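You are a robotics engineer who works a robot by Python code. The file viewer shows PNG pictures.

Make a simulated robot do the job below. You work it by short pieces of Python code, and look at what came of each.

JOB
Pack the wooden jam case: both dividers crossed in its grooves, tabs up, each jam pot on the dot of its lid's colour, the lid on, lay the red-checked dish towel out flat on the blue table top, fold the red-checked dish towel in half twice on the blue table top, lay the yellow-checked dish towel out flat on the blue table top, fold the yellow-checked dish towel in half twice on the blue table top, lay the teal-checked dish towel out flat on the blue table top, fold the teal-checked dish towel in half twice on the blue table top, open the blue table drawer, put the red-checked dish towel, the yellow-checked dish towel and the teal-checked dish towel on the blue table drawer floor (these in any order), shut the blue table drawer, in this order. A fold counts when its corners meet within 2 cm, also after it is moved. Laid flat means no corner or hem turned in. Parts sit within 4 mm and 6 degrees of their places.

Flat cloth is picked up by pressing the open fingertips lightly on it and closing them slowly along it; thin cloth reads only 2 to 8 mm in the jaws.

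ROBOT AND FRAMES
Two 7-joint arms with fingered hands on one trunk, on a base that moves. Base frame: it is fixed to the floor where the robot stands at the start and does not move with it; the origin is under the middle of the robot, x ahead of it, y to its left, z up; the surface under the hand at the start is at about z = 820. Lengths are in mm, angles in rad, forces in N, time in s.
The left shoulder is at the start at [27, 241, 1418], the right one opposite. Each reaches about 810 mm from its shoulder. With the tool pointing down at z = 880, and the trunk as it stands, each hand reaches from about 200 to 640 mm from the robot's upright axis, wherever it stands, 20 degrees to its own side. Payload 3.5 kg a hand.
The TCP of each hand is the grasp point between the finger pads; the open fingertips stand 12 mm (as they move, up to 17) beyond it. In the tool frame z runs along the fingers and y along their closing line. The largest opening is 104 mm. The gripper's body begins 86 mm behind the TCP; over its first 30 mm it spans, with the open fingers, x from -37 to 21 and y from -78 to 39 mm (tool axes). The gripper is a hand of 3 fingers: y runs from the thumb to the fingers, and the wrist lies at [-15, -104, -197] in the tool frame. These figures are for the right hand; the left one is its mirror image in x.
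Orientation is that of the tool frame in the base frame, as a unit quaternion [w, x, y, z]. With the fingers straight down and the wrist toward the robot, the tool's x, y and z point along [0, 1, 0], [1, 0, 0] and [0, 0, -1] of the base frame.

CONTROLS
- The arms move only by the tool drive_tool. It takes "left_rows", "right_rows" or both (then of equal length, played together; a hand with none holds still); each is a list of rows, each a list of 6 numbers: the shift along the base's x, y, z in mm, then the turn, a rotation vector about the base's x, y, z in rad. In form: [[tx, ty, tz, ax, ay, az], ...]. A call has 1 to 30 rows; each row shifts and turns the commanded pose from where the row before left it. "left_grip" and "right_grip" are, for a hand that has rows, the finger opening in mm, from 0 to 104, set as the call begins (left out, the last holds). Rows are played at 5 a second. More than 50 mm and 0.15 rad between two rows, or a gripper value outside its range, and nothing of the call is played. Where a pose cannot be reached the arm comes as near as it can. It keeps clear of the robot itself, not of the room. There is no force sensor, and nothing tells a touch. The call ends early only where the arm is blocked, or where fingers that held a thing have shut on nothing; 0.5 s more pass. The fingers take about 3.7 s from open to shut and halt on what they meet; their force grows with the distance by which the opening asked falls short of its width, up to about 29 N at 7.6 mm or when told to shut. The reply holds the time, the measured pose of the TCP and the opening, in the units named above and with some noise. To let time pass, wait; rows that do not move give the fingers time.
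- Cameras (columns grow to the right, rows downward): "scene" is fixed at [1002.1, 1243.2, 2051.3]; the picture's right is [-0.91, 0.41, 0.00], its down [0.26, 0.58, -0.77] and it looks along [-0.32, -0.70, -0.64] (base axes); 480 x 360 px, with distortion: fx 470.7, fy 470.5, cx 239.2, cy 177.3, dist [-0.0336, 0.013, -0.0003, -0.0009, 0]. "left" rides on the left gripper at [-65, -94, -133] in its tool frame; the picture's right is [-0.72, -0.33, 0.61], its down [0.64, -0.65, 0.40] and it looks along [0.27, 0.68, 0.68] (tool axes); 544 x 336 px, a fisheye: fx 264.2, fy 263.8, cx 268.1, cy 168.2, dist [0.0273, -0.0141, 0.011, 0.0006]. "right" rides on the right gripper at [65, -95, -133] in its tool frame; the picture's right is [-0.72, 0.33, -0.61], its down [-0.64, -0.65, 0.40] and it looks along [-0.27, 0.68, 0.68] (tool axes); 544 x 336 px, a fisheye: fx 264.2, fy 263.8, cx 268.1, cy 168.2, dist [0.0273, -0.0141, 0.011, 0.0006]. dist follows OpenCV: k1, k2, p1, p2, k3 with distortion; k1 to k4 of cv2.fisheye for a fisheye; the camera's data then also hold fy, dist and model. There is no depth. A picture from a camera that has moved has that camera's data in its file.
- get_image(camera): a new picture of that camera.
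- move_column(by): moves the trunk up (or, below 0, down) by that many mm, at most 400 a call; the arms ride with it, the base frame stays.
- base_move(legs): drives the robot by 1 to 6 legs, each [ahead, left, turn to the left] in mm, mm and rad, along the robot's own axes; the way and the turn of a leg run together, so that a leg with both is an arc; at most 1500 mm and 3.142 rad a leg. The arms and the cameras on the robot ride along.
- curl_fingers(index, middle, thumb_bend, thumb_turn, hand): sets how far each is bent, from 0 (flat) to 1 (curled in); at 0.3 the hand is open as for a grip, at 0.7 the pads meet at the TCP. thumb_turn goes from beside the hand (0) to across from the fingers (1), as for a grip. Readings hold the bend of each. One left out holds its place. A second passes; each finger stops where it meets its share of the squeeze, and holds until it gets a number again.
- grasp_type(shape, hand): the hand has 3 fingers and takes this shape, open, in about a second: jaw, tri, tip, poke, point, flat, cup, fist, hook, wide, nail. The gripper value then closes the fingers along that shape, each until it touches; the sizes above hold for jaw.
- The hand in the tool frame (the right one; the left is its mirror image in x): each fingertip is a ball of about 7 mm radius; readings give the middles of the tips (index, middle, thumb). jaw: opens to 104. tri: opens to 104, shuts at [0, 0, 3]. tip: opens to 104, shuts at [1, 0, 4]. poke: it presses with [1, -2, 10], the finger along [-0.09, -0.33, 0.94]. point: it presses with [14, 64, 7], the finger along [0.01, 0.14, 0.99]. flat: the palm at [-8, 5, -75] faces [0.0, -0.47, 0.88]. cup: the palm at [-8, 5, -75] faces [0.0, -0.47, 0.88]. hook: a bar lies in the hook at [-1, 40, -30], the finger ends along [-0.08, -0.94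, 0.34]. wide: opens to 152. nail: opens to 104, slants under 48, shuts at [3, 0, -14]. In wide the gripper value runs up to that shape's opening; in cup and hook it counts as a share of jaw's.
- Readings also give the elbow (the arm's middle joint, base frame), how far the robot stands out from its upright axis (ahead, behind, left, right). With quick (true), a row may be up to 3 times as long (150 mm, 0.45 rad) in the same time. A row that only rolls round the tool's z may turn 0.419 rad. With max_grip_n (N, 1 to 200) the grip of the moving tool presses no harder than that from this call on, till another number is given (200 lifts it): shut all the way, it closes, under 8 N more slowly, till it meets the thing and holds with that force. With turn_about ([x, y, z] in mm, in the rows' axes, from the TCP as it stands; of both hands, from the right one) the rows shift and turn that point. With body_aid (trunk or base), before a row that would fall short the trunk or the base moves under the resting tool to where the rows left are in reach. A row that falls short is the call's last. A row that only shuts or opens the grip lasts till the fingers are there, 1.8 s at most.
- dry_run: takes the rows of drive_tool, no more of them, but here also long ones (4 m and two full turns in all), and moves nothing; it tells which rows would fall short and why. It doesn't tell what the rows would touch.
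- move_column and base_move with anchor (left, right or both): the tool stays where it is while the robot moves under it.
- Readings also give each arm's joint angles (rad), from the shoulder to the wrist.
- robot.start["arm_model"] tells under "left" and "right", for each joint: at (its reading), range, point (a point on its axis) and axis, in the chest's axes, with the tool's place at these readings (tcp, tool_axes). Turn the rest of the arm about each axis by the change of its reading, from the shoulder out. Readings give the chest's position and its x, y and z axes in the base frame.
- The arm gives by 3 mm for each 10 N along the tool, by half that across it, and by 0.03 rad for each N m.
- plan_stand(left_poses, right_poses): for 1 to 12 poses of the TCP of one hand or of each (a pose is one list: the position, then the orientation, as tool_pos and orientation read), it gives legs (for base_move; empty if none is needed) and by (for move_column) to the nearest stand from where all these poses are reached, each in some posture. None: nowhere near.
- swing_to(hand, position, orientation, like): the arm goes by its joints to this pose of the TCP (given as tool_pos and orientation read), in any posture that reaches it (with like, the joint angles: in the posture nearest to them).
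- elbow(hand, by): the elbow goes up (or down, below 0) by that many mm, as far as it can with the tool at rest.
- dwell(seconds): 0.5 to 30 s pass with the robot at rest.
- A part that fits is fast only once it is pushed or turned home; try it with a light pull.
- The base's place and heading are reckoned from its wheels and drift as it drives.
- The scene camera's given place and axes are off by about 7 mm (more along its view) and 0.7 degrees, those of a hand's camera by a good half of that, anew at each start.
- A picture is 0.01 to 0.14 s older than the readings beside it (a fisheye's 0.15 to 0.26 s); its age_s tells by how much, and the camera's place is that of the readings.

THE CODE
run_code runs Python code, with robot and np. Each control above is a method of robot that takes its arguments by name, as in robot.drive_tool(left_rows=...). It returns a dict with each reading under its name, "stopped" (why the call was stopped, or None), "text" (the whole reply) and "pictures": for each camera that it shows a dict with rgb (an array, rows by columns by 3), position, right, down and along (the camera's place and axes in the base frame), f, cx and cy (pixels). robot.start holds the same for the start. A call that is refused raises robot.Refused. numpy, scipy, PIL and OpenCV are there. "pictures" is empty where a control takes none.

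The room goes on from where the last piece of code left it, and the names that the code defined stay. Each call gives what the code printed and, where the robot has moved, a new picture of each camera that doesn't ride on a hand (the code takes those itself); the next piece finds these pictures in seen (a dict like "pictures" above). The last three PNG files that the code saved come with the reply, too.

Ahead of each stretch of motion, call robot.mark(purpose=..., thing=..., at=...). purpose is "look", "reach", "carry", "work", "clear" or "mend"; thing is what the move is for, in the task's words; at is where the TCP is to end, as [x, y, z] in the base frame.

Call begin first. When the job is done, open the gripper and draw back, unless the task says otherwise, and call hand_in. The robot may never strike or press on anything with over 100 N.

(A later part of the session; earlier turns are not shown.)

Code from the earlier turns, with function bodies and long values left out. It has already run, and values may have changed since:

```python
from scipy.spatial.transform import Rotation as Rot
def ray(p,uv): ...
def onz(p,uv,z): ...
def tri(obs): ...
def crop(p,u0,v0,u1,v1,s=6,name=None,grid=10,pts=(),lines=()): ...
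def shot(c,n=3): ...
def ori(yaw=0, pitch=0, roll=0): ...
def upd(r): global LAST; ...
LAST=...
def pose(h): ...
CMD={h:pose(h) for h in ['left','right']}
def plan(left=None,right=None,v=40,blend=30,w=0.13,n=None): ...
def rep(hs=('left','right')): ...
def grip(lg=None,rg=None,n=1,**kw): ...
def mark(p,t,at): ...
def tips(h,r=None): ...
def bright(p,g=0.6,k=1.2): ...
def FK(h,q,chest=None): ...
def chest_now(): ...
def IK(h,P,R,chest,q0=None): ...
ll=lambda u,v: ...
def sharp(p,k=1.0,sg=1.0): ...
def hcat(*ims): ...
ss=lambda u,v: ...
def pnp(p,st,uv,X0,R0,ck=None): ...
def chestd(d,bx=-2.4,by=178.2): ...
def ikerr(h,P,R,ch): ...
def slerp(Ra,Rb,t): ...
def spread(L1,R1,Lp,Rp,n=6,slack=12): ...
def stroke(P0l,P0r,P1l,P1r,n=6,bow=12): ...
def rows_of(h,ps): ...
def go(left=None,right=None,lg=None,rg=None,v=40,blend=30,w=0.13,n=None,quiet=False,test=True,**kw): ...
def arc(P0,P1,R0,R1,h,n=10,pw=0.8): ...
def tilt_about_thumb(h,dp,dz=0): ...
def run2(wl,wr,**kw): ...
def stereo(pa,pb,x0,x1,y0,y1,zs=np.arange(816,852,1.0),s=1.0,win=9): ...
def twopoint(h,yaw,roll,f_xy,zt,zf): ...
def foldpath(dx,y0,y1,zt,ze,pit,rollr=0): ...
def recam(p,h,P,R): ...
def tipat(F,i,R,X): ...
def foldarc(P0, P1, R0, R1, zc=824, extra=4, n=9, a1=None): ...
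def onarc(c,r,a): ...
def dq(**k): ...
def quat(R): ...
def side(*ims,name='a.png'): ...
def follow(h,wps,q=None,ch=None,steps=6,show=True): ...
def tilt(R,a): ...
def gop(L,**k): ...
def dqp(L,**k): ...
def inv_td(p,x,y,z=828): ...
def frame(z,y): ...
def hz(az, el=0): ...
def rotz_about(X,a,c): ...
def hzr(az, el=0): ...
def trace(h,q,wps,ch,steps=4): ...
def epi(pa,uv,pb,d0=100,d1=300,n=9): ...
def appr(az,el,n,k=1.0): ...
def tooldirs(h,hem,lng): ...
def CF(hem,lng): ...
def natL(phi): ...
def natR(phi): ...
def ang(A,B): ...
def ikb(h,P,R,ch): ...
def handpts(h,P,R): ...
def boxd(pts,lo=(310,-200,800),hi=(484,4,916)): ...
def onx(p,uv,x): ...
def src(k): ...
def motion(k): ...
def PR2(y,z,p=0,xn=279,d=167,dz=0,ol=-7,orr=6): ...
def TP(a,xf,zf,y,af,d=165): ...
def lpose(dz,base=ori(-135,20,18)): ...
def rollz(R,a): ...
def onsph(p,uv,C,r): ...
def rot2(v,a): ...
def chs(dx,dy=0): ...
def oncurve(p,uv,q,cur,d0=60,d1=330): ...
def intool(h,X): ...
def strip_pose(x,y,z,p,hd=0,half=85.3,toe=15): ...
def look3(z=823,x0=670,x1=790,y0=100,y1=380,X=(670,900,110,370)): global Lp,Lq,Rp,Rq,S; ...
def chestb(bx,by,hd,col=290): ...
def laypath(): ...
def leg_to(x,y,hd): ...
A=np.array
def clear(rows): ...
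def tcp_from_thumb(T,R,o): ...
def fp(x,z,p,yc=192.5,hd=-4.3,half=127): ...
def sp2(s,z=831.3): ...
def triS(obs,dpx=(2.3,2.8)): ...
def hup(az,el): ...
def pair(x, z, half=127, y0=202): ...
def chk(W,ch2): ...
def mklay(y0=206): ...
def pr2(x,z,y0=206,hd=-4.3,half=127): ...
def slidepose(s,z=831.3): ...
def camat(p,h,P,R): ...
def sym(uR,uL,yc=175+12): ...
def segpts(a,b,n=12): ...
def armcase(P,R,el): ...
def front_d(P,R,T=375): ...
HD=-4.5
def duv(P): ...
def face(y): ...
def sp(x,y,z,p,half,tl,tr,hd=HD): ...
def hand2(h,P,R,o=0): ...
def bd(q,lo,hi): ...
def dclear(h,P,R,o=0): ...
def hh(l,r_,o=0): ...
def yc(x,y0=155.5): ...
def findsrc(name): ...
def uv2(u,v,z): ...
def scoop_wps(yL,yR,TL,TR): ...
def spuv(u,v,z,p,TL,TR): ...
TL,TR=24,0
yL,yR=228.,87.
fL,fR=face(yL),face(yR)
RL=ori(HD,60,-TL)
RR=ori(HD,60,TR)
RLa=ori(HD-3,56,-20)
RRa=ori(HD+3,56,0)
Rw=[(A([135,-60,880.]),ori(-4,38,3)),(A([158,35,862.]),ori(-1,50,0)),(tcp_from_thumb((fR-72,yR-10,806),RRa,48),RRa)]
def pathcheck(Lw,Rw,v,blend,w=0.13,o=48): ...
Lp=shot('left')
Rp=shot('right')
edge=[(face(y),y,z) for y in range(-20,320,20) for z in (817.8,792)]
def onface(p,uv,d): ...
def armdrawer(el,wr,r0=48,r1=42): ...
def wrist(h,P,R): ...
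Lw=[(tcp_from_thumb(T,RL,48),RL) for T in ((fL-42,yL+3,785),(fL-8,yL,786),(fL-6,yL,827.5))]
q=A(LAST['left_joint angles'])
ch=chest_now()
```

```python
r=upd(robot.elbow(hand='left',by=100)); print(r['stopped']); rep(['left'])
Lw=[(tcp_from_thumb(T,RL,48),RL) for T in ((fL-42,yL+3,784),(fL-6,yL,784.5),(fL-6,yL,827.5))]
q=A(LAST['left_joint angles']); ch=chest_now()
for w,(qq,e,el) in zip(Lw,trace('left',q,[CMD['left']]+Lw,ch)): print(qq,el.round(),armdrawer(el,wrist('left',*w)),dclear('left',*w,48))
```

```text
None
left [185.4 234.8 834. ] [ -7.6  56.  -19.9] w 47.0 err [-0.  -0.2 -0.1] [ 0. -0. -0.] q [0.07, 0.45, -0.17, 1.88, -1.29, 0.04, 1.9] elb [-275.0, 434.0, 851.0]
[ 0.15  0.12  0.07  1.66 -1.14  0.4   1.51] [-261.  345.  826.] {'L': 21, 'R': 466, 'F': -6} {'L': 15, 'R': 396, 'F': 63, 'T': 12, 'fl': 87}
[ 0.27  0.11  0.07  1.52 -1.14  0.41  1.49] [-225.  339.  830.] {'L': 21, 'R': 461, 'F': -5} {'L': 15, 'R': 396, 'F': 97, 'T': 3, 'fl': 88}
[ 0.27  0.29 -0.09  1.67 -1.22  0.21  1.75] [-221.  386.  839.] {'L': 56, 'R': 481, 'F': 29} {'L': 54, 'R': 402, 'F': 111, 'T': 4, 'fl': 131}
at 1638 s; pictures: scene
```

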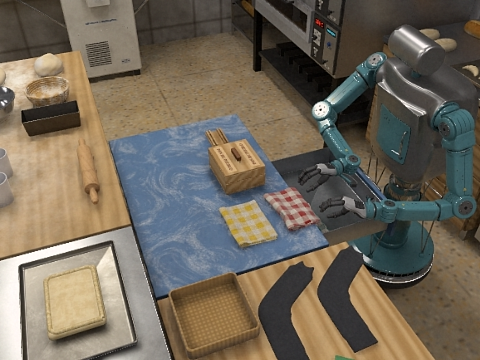

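```python
print([l for l in r['text'].split('\n') if 'elbow' in l.lower() or 'reach' in l])
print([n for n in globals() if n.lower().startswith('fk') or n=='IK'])
print(findsrc('IK'))
```

```text
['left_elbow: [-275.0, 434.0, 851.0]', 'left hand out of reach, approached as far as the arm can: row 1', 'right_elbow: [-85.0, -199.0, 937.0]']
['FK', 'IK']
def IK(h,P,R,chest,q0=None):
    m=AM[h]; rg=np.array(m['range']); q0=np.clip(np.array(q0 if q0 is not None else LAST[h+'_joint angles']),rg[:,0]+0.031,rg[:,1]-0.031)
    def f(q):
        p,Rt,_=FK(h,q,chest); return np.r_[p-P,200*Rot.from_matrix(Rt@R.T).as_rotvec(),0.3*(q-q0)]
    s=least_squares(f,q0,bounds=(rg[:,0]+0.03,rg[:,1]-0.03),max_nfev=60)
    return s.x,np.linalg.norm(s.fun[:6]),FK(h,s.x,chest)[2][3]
at 1638 s; pictures: none, as the robot has not moved
```

```python
q0=A(LAST['left_joint angles']); ch=chest_now()
for T,Rt in (((fL-62,yL+6,796),ori(HD-1,58,-22)),((fL-72,yL+8,806),RLa),((fL-55,yL+5,792),ori(HD,55,-20))):
    Pt=tcp_from_thumb(T,Rt,48)
    for seed in ([0.49,0.94,-0.99,1.84,-1.54,-0.68,2.57],[0.7,0.95,-1.2,1.8,-1.2,-0.7,2.4]):
        q1,e,el=IK('left',Pt,Rt,ch,A(seed))
        dev=[];cl=[]
        for s in np.linspace(0,1,9):
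            p,Rr,js=FK('left',q0*(1-s)+q1*s,ch); dev.append(p-(CMD['left'][0]*(1-s)+Pt*s)); d=dclear('left',p,Rr,48); cl.append(min(min(d.values()),hh((p,Rr),CMD['right'],48)))
        print(T,q1,round(e,2),el.round(),'dev',A(dev)[4].round(),cl)
```

```text
(179.848, 234.0, 796) [ 0.51  0.92 -0.99  1.8  -1.5  -0.65  2.54] 0.0 [-182.  526.  939.] dev [  7. -32.   4.] [40, 40, 32, 26, 24, 25, 30, 30, 30]
(179.848, 234.0, 796) [ 0.68  0.97 -1.23  1.8  -1.43 -0.77  2.56] 0.0 [-160.  532.  960.] dev [  7. -53.  10.] [40, 35, 22, 14, 10, 11, 18, 30, 30]
(169.848, 236.0, 806) [ 0.51  0.97 -0.99  1.89 -1.37 -0.63  2.43] 0.0 [-185.  536.  950.] dev [  7. -36.  10.] [40, 42, 34, 29, 27, 28, 32, 41, 40]
(169.848, 236.0, 806) [ 0.67  1.02 -1.21  1.89 -1.33 -0.74  2.47] 0.0 [-165.  542.  970.] dev [  6. -55.  16.] [40, 36, 25, 18, 15, 16, 23, 35, 40]
(186.848, 233.0, 792) [ 0.53  0.9  -0.99  1.81 -1.32 -0.64  2.37] 0.0 [-176.  522.  937.] dev [  5. -36.   9.] [40, 40, 31, 24, 21, 20, 23, 23, 20]
(186.848, 233.0, 792) [ 0.68  0.95 -1.2   1.81 -1.28 -0.75  2.41] 0.0 [-157.  528.  956.] dev [  5. -55.  15.] [40, 35, 22, 14, 9, 9, 14, 24, 20]
at 1638 s; pictures: none, as the robot has not moved
```

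```python
Rt=ori(HD-1,58,-22); Pt=tcp_from_thumb((fL-62,yL+6,796),Rt,48)
q1,e,el=IK('left',Pt,Rt,ch,A([0.45,0.9,-0.92,1.8,-1.5,-0.6,2.54])); print(q1,el)
qx=Rot.from_matrix(Rt).as_quat(); quat=[float(qx[3]),float(qx[0]),float(qx[1]),float(qx[2])]
r=upd(robot.swing_to(hand='left',position=[float(x) for x in Pt],orientation=quat,like=[float(x) for x in q1])); print(r['stopped'],r['t'])
CMD['left']=(Pt,Rt); rep()
Lw=[(tcp_from_thumb(T,RL,48),RL) for T in ((fL-42,yL+3,784),(fL-6,yL,784.5),(fL-6,yL,827.5))]
q=A(LAST['left_joint angles']); ch=chest_now()
for w,(qq,e,el) in zip(Lw,trace('left',q,[CMD['left']]+Lw,ch)): print(qq,el.round(),armdrawer(el,wrist('left',*w)),dclear('left',*w,48))
```

```text
[ 0.46  0.9  -0.92  1.8  -1.52 -0.61  2.54] [-188.48  522.76  931.84]
None 1640.0
left [195.3 233.6 825.1] [ -5.3  58.  -22.2] w 47.0 err [ 0.8 -0.1  0.5] [-0.1  0.   0. ] q [0.44, 0.88, -0.88, 1.79, -1.54, -0.59, 2.54] elb [-192.0, 521.0, 929.0]
right [176.2  76.2 834.1] [-1.2 55.8 -0.1] w 47.7 err [ 0.3 -0.4 -0.1] [-0.   0.2  0.2] q [1.11, 0.12, -1.76, 1.57, -0.73, -1.54, 1.79] elb [-86.0, -199.0, 937.0]
[ 0.51  0.83 -0.94  1.65 -1.7  -0.61  2.72] [-177.  507.  921.] {'L': 24, 'R': 475, 'F': 52} {'L': 15, 'R': 396, 'F': 63, 'T': 12, 'fl': 87}
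[ 0.61  0.77 -0.96  1.52 -1.75 -0.57  2.8 ] [-153.  490.  919.] {'L': 24, 'R': 475, 'F': 71} {'L': 15, 'R': 396, 'F': 97, 'T': 3, 'fl': 88}
[ 0.6   0.82 -0.88  1.67 -1.55 -0.49  2.61] [-157.  504.  929.] {'L': 57, 'R': 481, 'F': 92} {'L': 54, 'R': 402, 'F': 111, 'T': 4, 'fl': 131}
at 1640 s; pictures: scene
```

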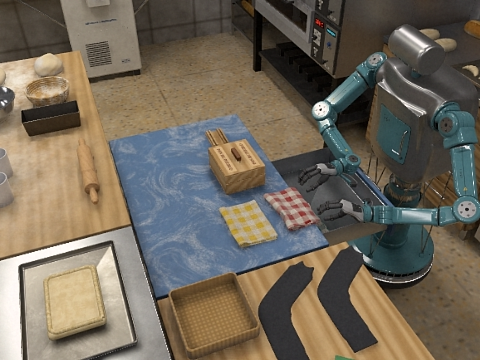

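```python
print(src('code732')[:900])
O=56
Lw=[(tcp_from_thumb(T,RL,O),RL) for T in ((fL-42,yL+2,784),(fL-6,yL,784))]
Rw=[(tcp_from_thumb((fR-42,yR-3,790),RR,O),RR),(tcp_from_thumb((fR-10,yR,791),RR,O),RR)]
pathcheck(Lw,Rw,12,8,o=O)
mark('reach','red-checked dish towel',Lw[-1][0])
go(left=Lw,right=Rw,lg=O,rg=O,v=12,blend=8)
print(tips('left').round(1),tips('right').round(1))
Lp=shot('left');Rp=shot('right')
Lb=bright(Lp,0.6,1.0); Rb=bright(Rp,0.6,1.0)
side(crop(Lb,220,140,400,320,4,None),crop(Rb,140,140,320,320,4,None),name='a.png')
side(crop(Lb,400,10,540,170,5,None),crop(Rb,10,40,150,200,5,None),name='b.png')
```

```text
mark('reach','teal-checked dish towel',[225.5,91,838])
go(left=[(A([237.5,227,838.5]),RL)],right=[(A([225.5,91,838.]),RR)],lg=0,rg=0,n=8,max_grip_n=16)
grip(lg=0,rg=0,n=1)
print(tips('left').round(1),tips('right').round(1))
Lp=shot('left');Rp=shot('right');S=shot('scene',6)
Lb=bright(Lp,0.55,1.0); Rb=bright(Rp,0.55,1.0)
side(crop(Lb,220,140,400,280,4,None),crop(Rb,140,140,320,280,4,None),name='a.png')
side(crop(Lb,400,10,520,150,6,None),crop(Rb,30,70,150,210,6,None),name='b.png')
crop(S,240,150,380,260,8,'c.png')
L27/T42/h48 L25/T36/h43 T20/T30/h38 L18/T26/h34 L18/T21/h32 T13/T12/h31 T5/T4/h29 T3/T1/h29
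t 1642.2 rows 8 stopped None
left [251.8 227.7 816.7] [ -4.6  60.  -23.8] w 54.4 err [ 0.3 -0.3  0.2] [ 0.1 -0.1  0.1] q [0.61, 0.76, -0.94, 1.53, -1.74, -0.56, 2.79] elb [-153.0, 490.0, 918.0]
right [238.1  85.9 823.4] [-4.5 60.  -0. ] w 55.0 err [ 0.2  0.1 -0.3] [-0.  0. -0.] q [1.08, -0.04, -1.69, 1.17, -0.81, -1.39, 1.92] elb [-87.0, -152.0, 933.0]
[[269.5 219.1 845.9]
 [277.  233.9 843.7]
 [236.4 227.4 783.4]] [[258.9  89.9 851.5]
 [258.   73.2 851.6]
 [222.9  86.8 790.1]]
at 1642 s; pictures: scene, a.png, b.png
```

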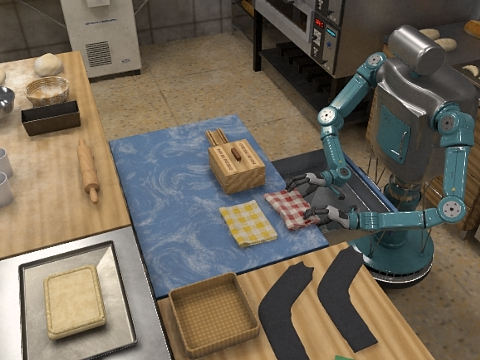

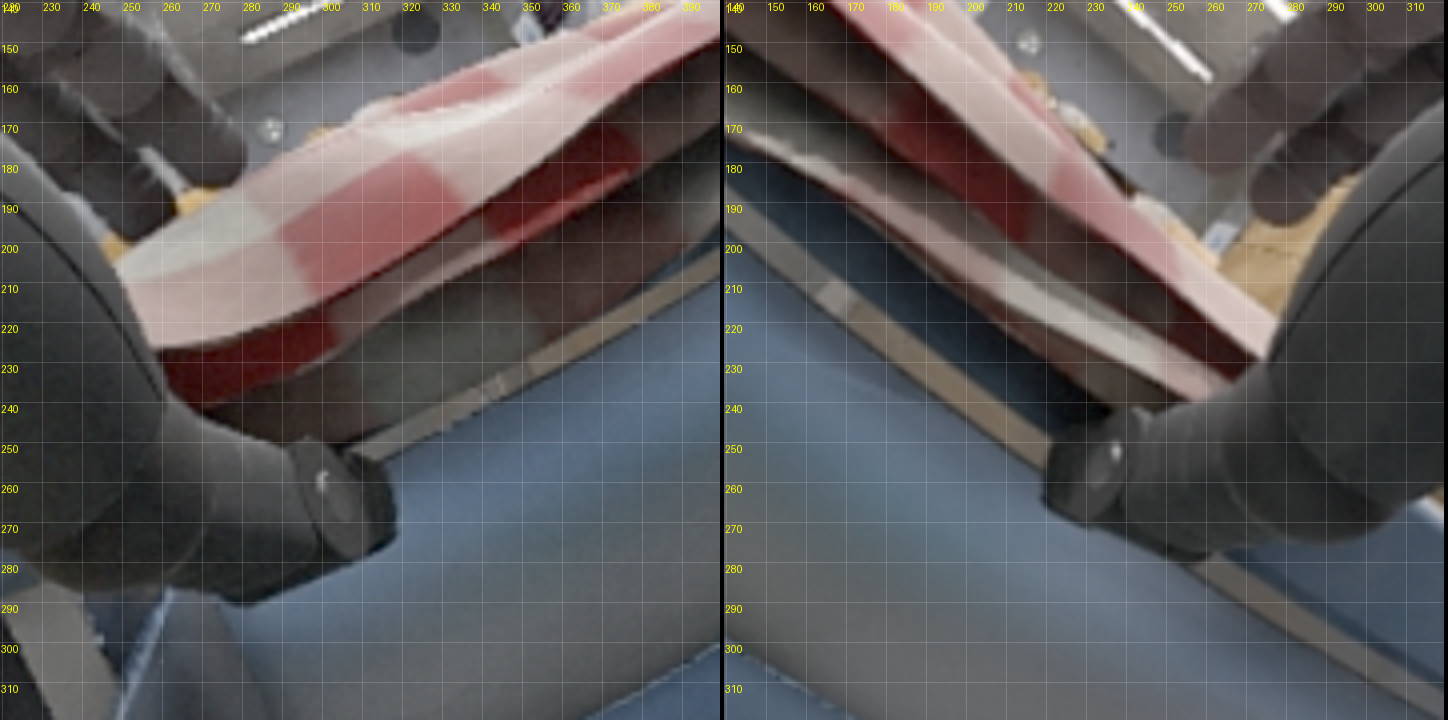

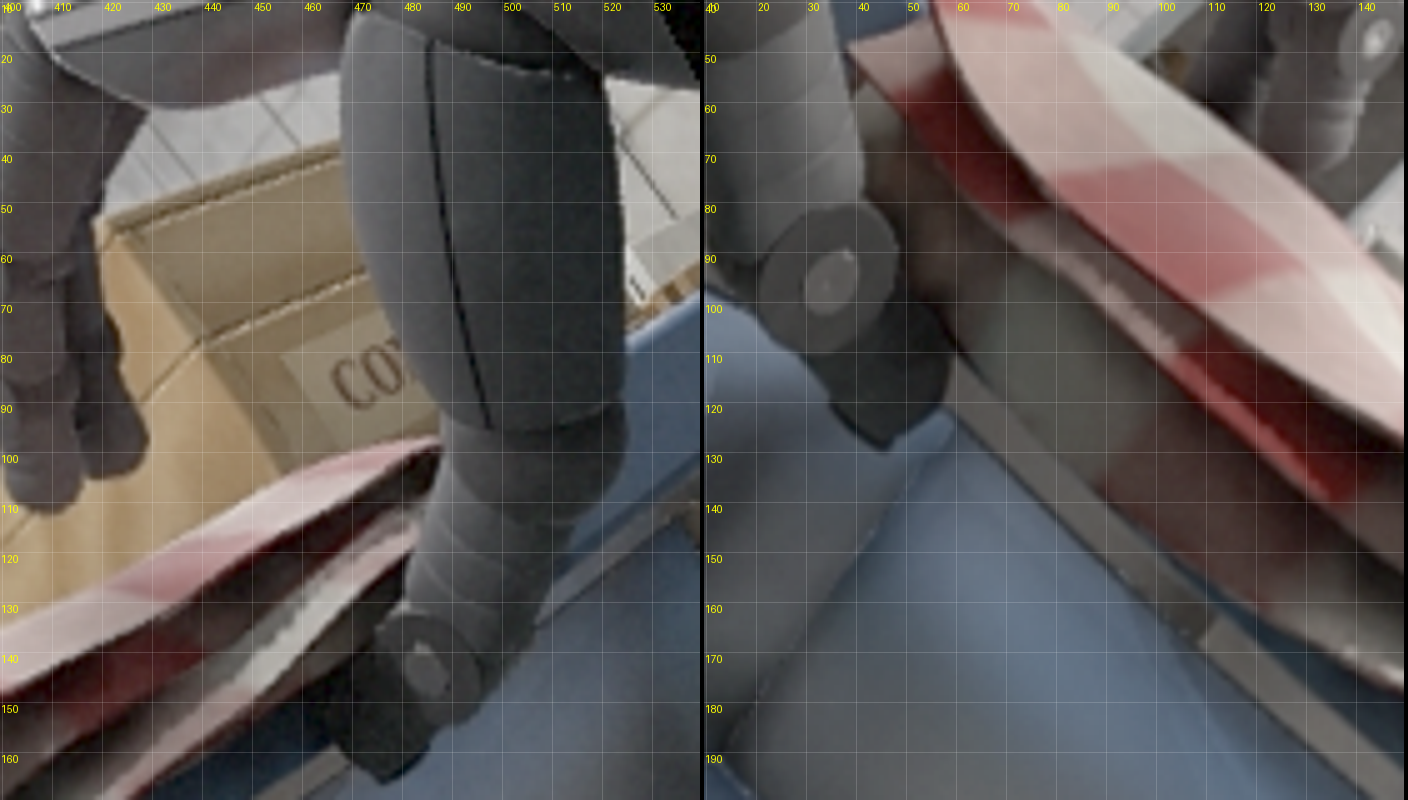

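```python
Lw=[(tcp_from_thumb(T,RL,O),RL) for T in ((fL-9,yL,792),(fL-11,yL,806),(fL-10.5,yL,819),(fL-8.5,yL,825),(fL-5,yL,827.5))]
Rw=[(tcp_from_thumb(T,RR,O),RR) for T in ((fR-10,yR,798),(fR-10.5,yR,808),(fR-10.5,yR,819),(fR-9,yR,825),(fR-6.5,yR,827.5))]
go(left=Lw,right=Rw,v=6,blend=2)
print(tips('left').round(1),tips('right').round(1))
Lp=shot('left');Rp=shot('right')
Lb=bright(Lp,0.6,1.0); Rb=bright(Rp,0.6,1.0)
side(crop(Lb,220,160,400,320,4,None),crop(Rb,140,160,320,320,4,None),name='a.png')
side(crop(Lb,400,70,540,230,5,None),crop(Rb,10,60,150,220,5,None),name='b.png')
```

```text
t 1644.8 rows 10 stopped None
left [252.1 227.8 860.4] [ -4.6  59.9 -23.7] w 56.1 err [-0.4 -0.2  0.4] [0.2 0.1 0.2] q [0.59, 0.81, -0.85, 1.68, -1.53, -0.46, 2.58] elb [-158.0, 502.0, 927.0]
right [240.9  85.9 860.3] [-4.5 60.  -0. ] w 56.1 err [-0.5  0.1  0.1] [-0.  0. -0.] q [1.08, 0.0, -1.57, 1.3, -0.83, -1.37, 1.78] elb [-85.0, -164.0, 935.0]
[[269.9 219.2 889.6]
 [277.4 234.  887.4]
 [235.9 227.5 826.1]] [[261.7  89.9 888.4]
 [260.8  73.2 888.5]
 [225.2  87.1 826.8]]
at 1645 s; pictures: scene, a.png, b.png
```

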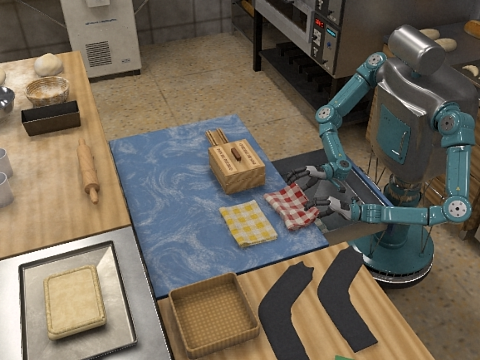

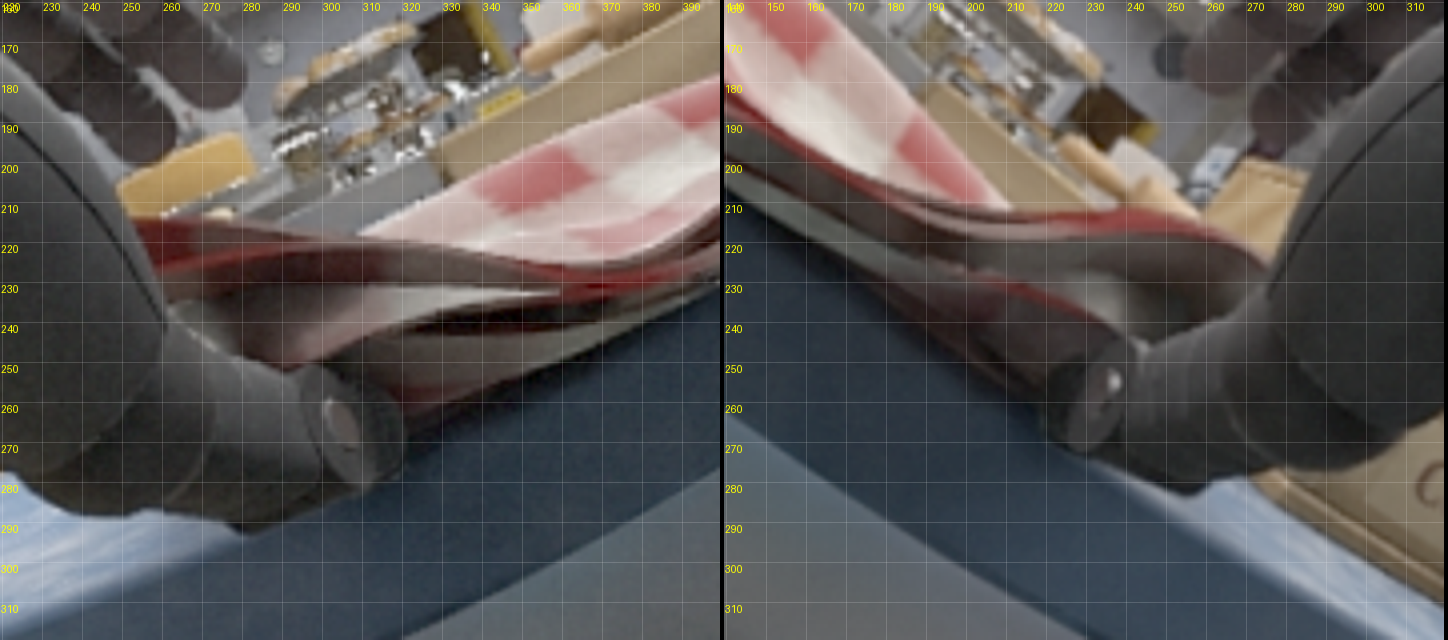

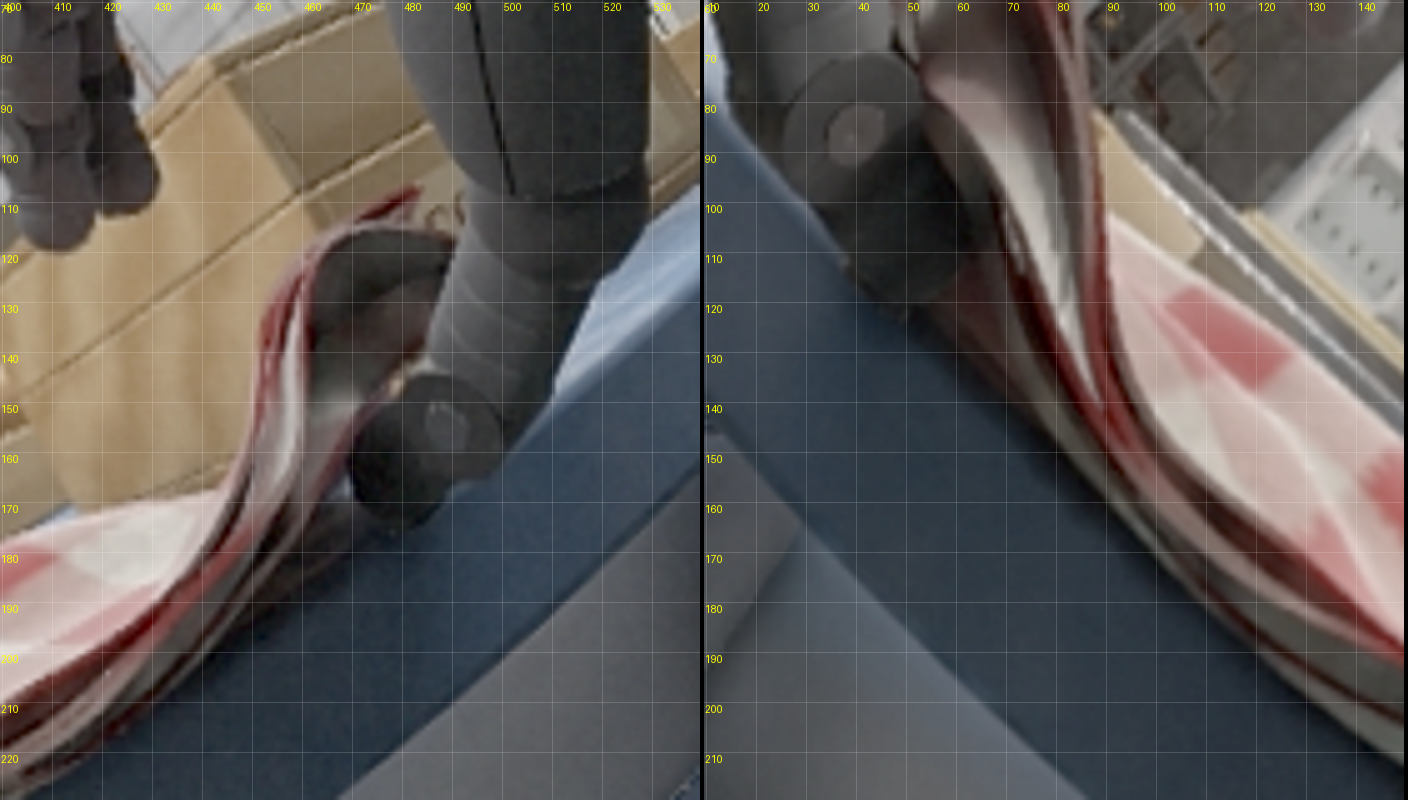

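```python
Lb=bright(Lp,0.45,1.0); Rb=bright(Rp,0.45,1.0)
tl=tips('left')[2]; tr=tips('right')[2]
RLn=pose('left')[1]; RRn=pose('right')[1]
ptsL=[tl+A([-d,0,7+0.3*d]) for d in (0,10,20,30)]; ptsR=[tr+A([-d,0,7+0.3*d]) for d in (0,10,20,30)]
side(crop(Lb,255,205,375,295,7,None,pts=ptsL),crop(Rb,20,50,110,150,7,None,pts=ptsL),name='a.png')
side(crop(Rb,170,200,290,290,7,None,pts=ptsR),crop(Lb,425,100,515,200,7,None,pts=ptsR),name='b.png')
```

```text
at 1645 s; pictures: a.png, b.png
```

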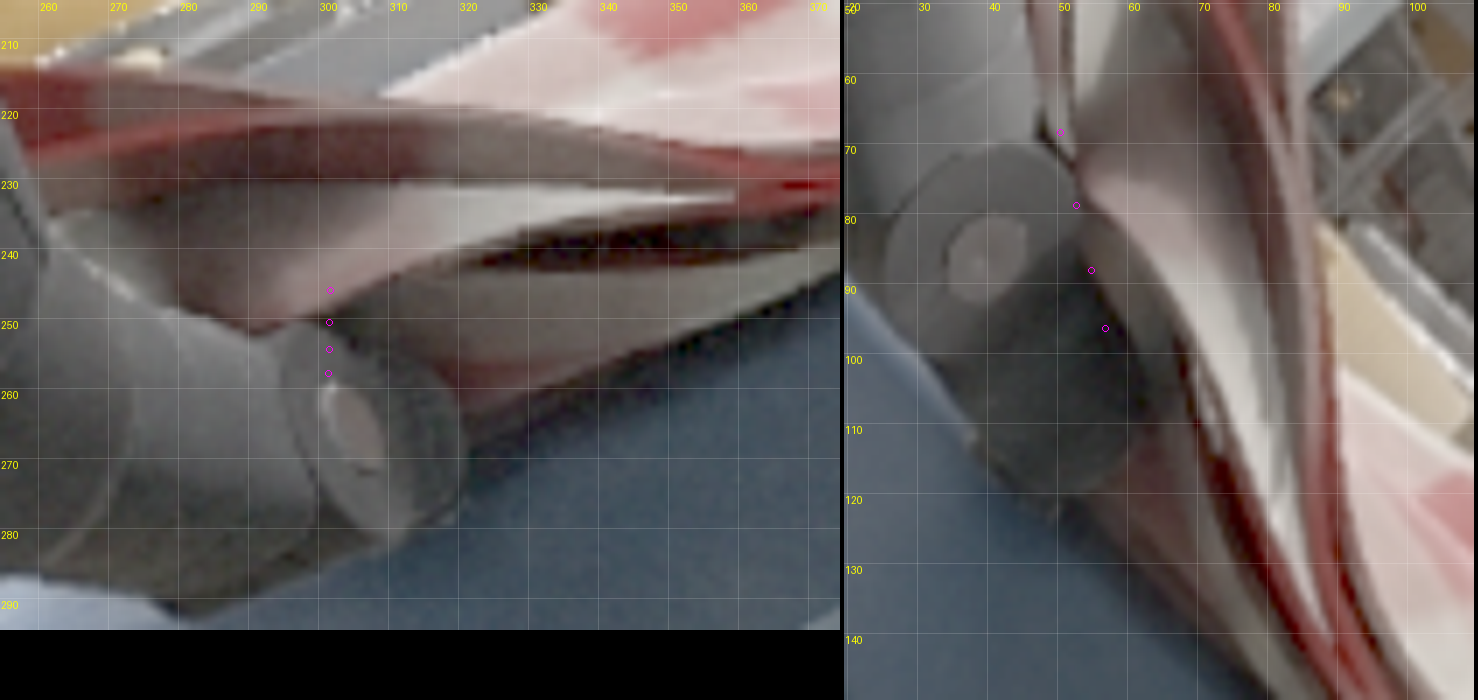

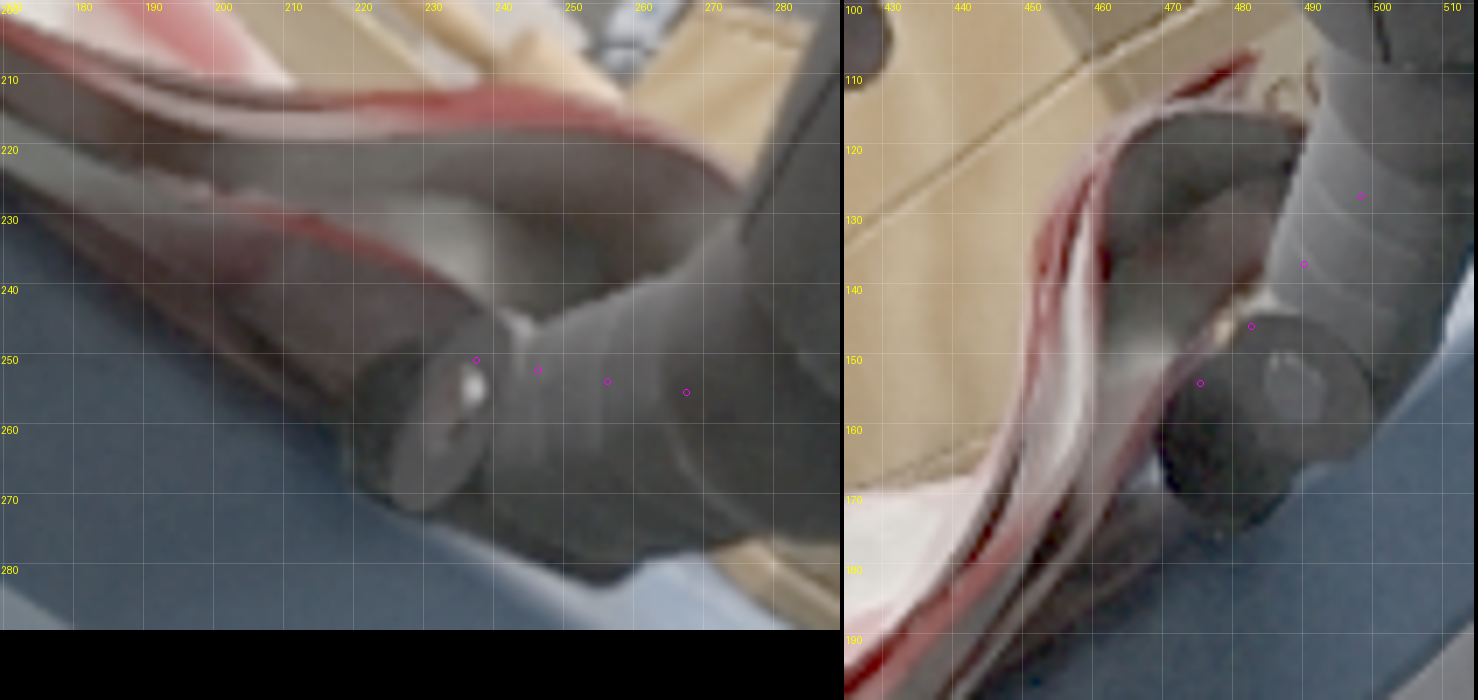

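```python
def epi(p1,uv,p2,ds):
    v=ray(p1,uv); o=A(p1['position']); return [o+v*d for d in ds]
print('right thumb',tr.round(1),'face',fR,' left thumb',tl.round(1),fL)
for nm,ur,ul in (('edge at thumb',(240,244),(476,148)),('edge2',(225,235),(467,160)),('joint disc',(232,260),(487,156)),('top pair',(245,215),(470,115))):
    X,e=tri([(Rp,ur),(Lp,ul)]); print(nm,X.round(1),np.round(e,1).ravel(),'rel',(X-tr).round(1))
for nm,ul,ur in (('edge at thumb',(291,252),(52,77)),('edge 320',(320,241),(66,96)),('joint disc',(305,266),(38,86)),('top pair',(290,218),(80,60))):
    X,e=tri([(Rp,ur),(Lp,ul)]); print(nm,X.round(1),np.round(e,1).ravel(),'rel',(X-tl).round(1))
# epipolar curves of some points on the lower edge (right cam) into left cam
P=[]
for uv in ((200,229),(215,231),(228,237),(238,243)): P+=epi(Rp,uv,Lp,np.arange(160,200,5))
crop(Lb,415,100,515,220,8,'a.png',pts=P)
S=shot('scene',6); crop(S,255,165,345,245,12,'b.png')
```

```text
right thumb [225.2  87.1 826.8] face 232.542  left thumb [235.9 227.5 826.1] 241.848
edge at thumb [216.5  93.  838.4] [-0.1  0.1 -0.1 -0.1] rel [-8.7  5.9 11.6]
edge2 [220.9 102.  836. ] [-1.7  1.6 -0.7 -1.9] rel [-4.3 14.9  9.2]
joint disc [209.7  94.2 829.8] [ 0.8 -1.   0.5  1. ] rel [-15.5   7.1   3. ]
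top pair [190.8 112.5 855. ] [ 5.  -5.7  2.7  5.5] rel [-34.4  25.4  28.2]
edge at thumb [223.1 232.1 839.6] [ 0.6 -0.5  0.3  0.7] rel [-12.8   4.6  13.5]
edge 320 [219.6 216.5 838.3] [ 0.8 -0.7  0.4  1. ] rel [-16.3 -11.   12.2]
joint disc [212.5 229.6 831.7] [ 0.3 -0.2  0.1  0.3] rel [-23.4   2.1   5.6]
top pair [219.9 225.2 856.1] [ 0.3 -0.3  0.1  0.4] rel [-16.   -2.3  30. ]
at 1645 s; pictures: a.png, b.png
```

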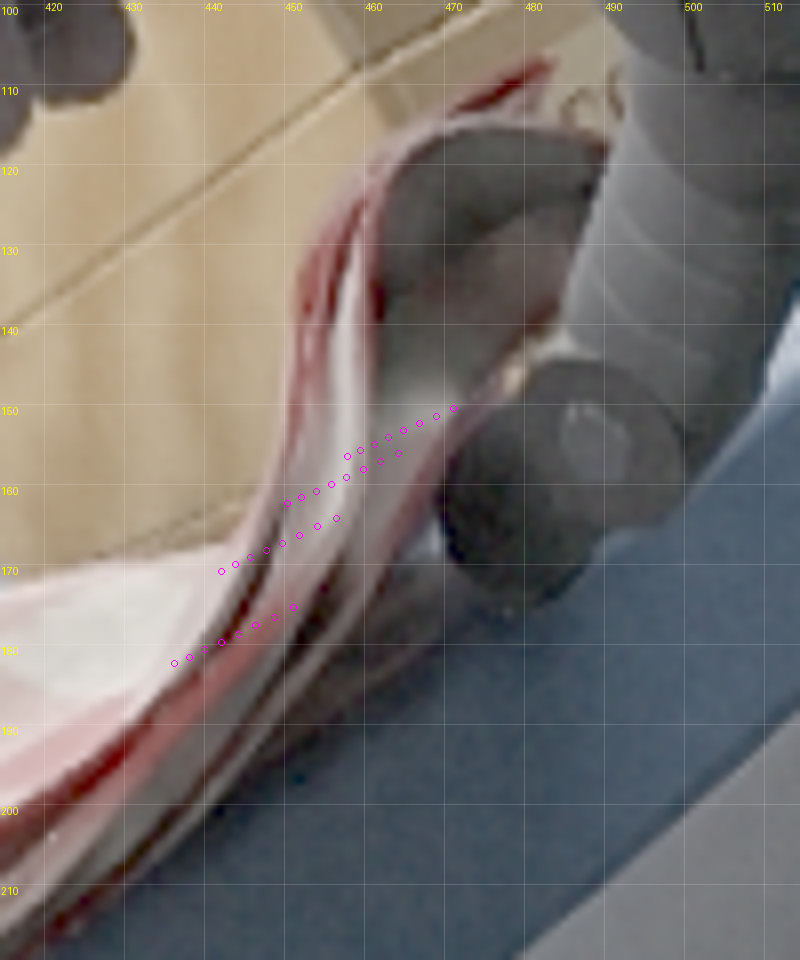

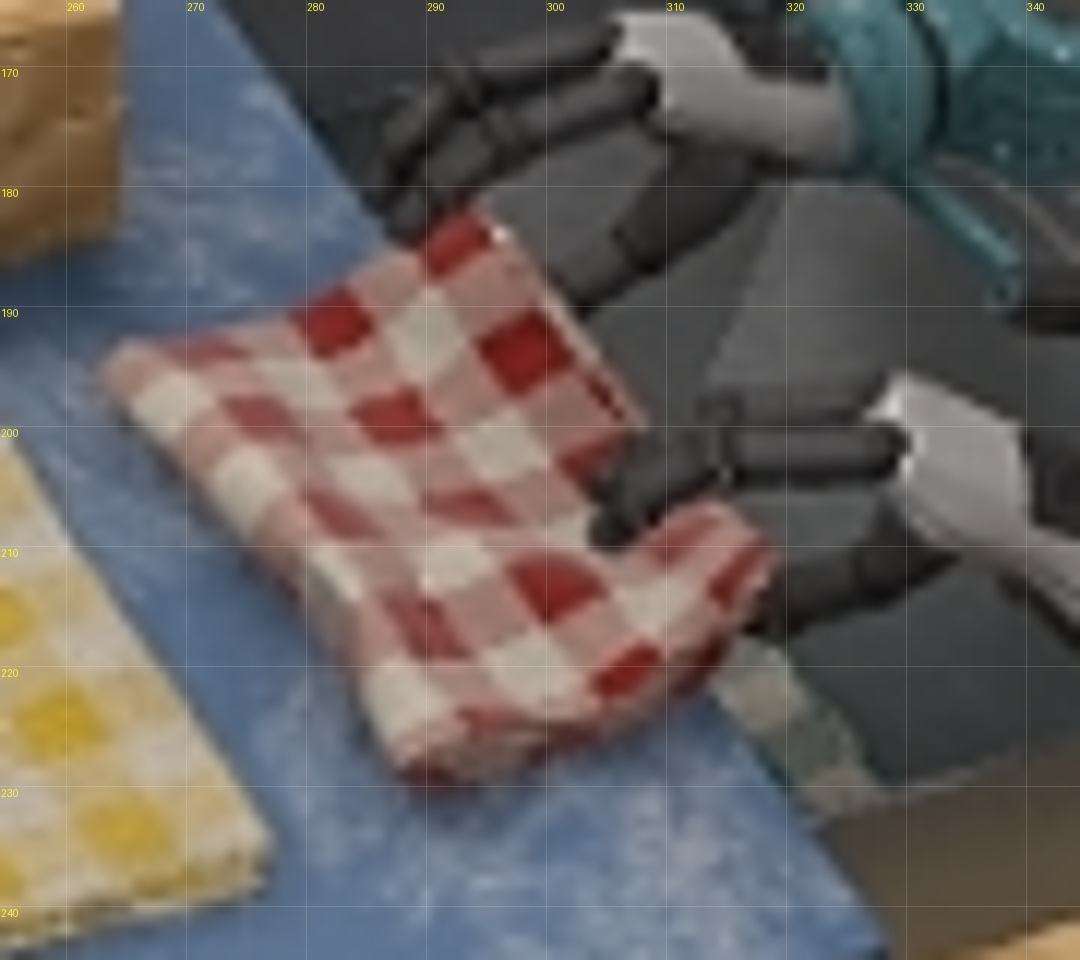

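```python
go(left=[(A([fL-4,yL,838.5]),RL)],right=[(A([fR-5.5,yR,838.5]),RR)],lg=0,rg=0,n=9,max_grip_n=16)
grip(lg=0,rg=0,n=1)
rep(); print(tips('left').round(1),tips('right').round(1))
Lp=shot('left');Rp=shot('right');S=shot('scene',6)
Lb=bright(Lp,0.5,1.0); Rb=bright(Rp,0.5,1.0)
side(crop(Lb,220,140,400,280,4,None),crop(Rb,140,140,320,280,4,None),name='a.png')
side(crop(Lb,400,50,520,190,6,None),crop(Rb,30,20,150,160,6,None),name='b.png')
crop(S,255,165,345,245,10,'c.png')
```

```text
t 1647.2 rows 9 stopped None
left [238.5 227.6 839.2] [ -4.6  60.  -23.8] w 14.1 err [ 0.7 -0.4  0.7] [ 0.1 -0.1  0.1] q [0.55, 0.81, -0.88, 1.66, -1.62, -0.52, 2.65] elb [-165.0, 502.0, 922.0]
right [226.9  87.  838.6] [-4.5 60.  -0. ] w 0.0 err [-0.1  0.   0.1] [-0.  0. -0.] q [1.03, -0.0, -1.6, 1.28, -0.87, -1.39, 1.81] elb [-94.9, -161.0, 924.0]
t 1648.5 stopped None [('left', 1.7, [238.4, 228.0, 839.3]), ('right', 0.0, [226.9, 87.1, 838.8])]
left [238.4 228.  839.3] [ -4.7  60.1 -23.7] w 1.7 err [0.6 0.  0.8] [ 0.1 -0.1  0. ] q [0.55, 0.81, -0.88, 1.66, -1.62, -0.52, 2.65] elb [-165.0, 502.0, 923.0]
right [226.9  87.1 838.8] [-4.5 60.  -0. ] w 0.0 err [-0.1  0.1  0.3] [-0.  0. -0.] q [1.04, -0.0, -1.6, 1.28, -0.87, -1.39, 1.81] elb [-94.9, -161.0, 924.0]
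[[236.3 222.4 837. ]
 [244.3 237.  834.2]
 [229.9 227.2 822.1]] [[231.6  93.2 837.6]
 [231.9  75.9 838. ]
 [223.8  86.8 825.1]]
at 1648 s; pictures: scene, a.png, b.png, c.png
```

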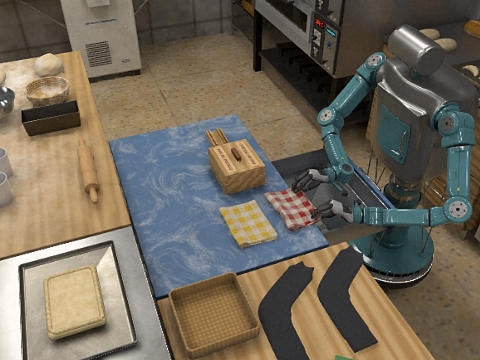

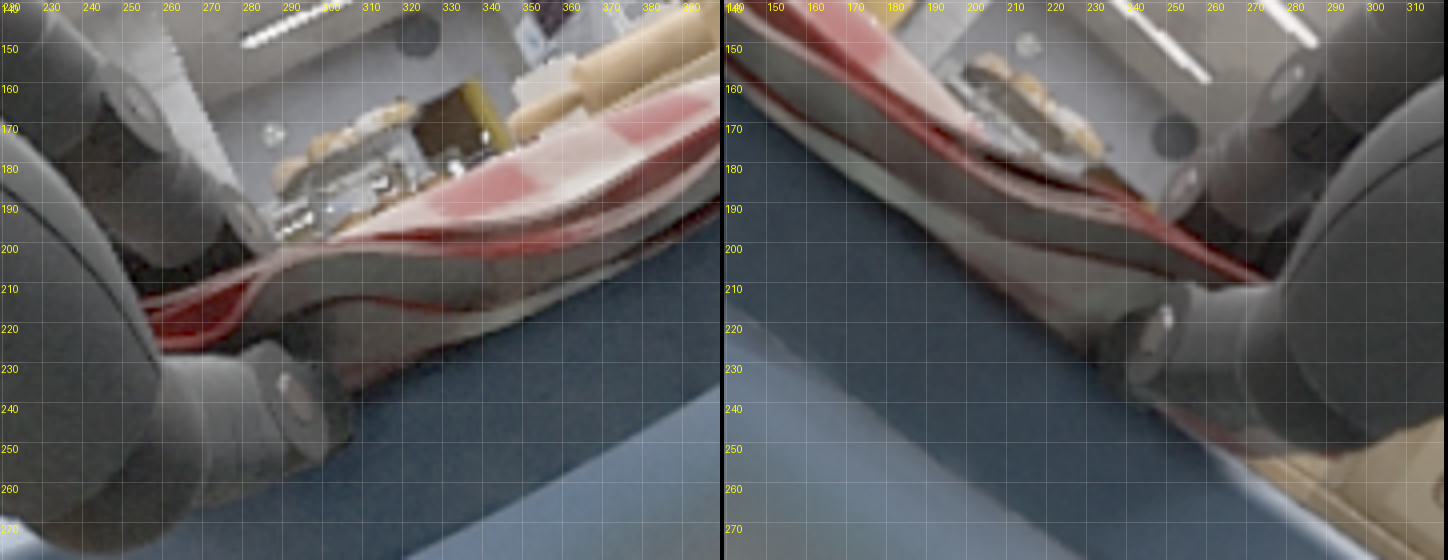

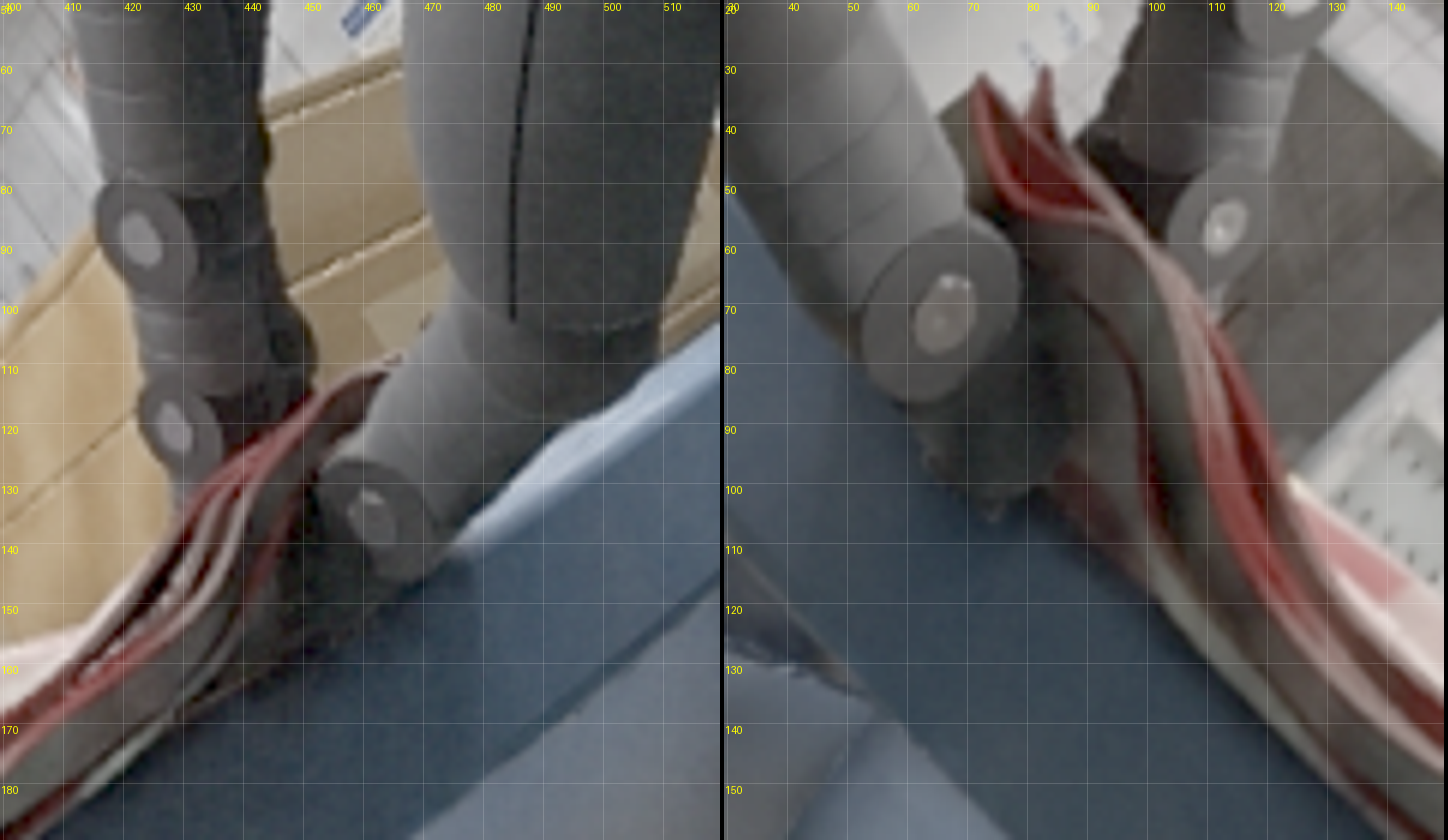

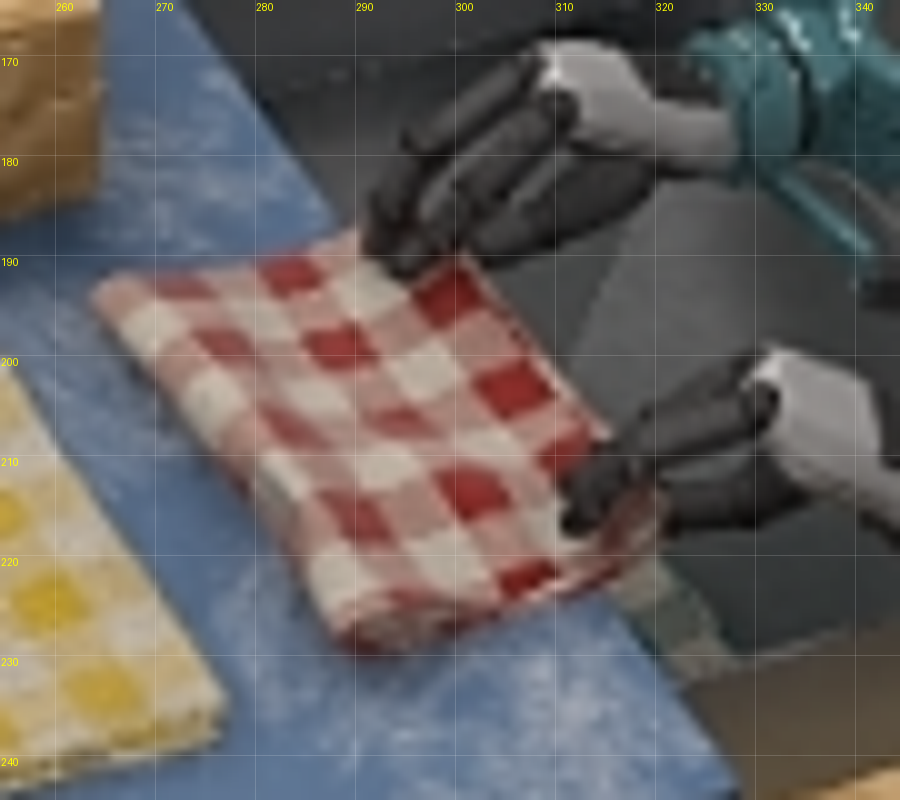

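```python
HF=70.7
W=[sp(228,158,853,56,HF,TL,TR),sp(215,159,896,40,HF,TL,TR),sp(200,160,950,27,HF,TL,TR),sp(188,150,955,24,HF,TL,TR)]
pathcheck([w[0] for w in W],[w[1] for w in W],13,10,0.1,o=0)
mark('carry','red-checked dish towel',[80,-130,704])
gop(W,v=13,blend=10,w=0.1)
Lp=shot('left',2);Rp=shot('right',2);S=shot('scene',4)
crop(bright(Lp,0.7,1.05),220,0,544,336,3,'a.png'); crop(bright(Rp,0.7,1.05),0,0,324,336,3,'b.png')
crop(S,250,130,390,260,8,'c.png')
```

```text
T12/T12/h28 T24/T24/h28 T37/T37/h28 T50/T50/h28 T63/T63/h28 T76/T76/h28 T89/T88/h28 T101/T101/h28 T113/T114/h28 T124/T126/h28 T129/T132/h28 T131/T135/h28
t 1651.2 rows 12 stopped None
left [193.4 220.3 954.6] [ -4.5  24.  -24.1] w 1.3 err [-0.1 -0.2 -0.4] [-0.1 -0.  -0.1] q [1.3, 1.16, -1.24, 2.19, 0.48, -0.78, 1.44] elb [-120.0, 560.0, 1069.0]
right [182.3  79.7 955.1] [-4.6 24.1 -0.1] w 0.0 err [-0.2  0.2  0.1] [-0.1 -0.1 -0.2] q [1.24, 0.01, -1.15, 1.77, -0.02, -1.74, 1.14] elb [-53.0, -172.0, 983.0]
at 1653 s; pictures: scene, a.png, b.png, c.png
```

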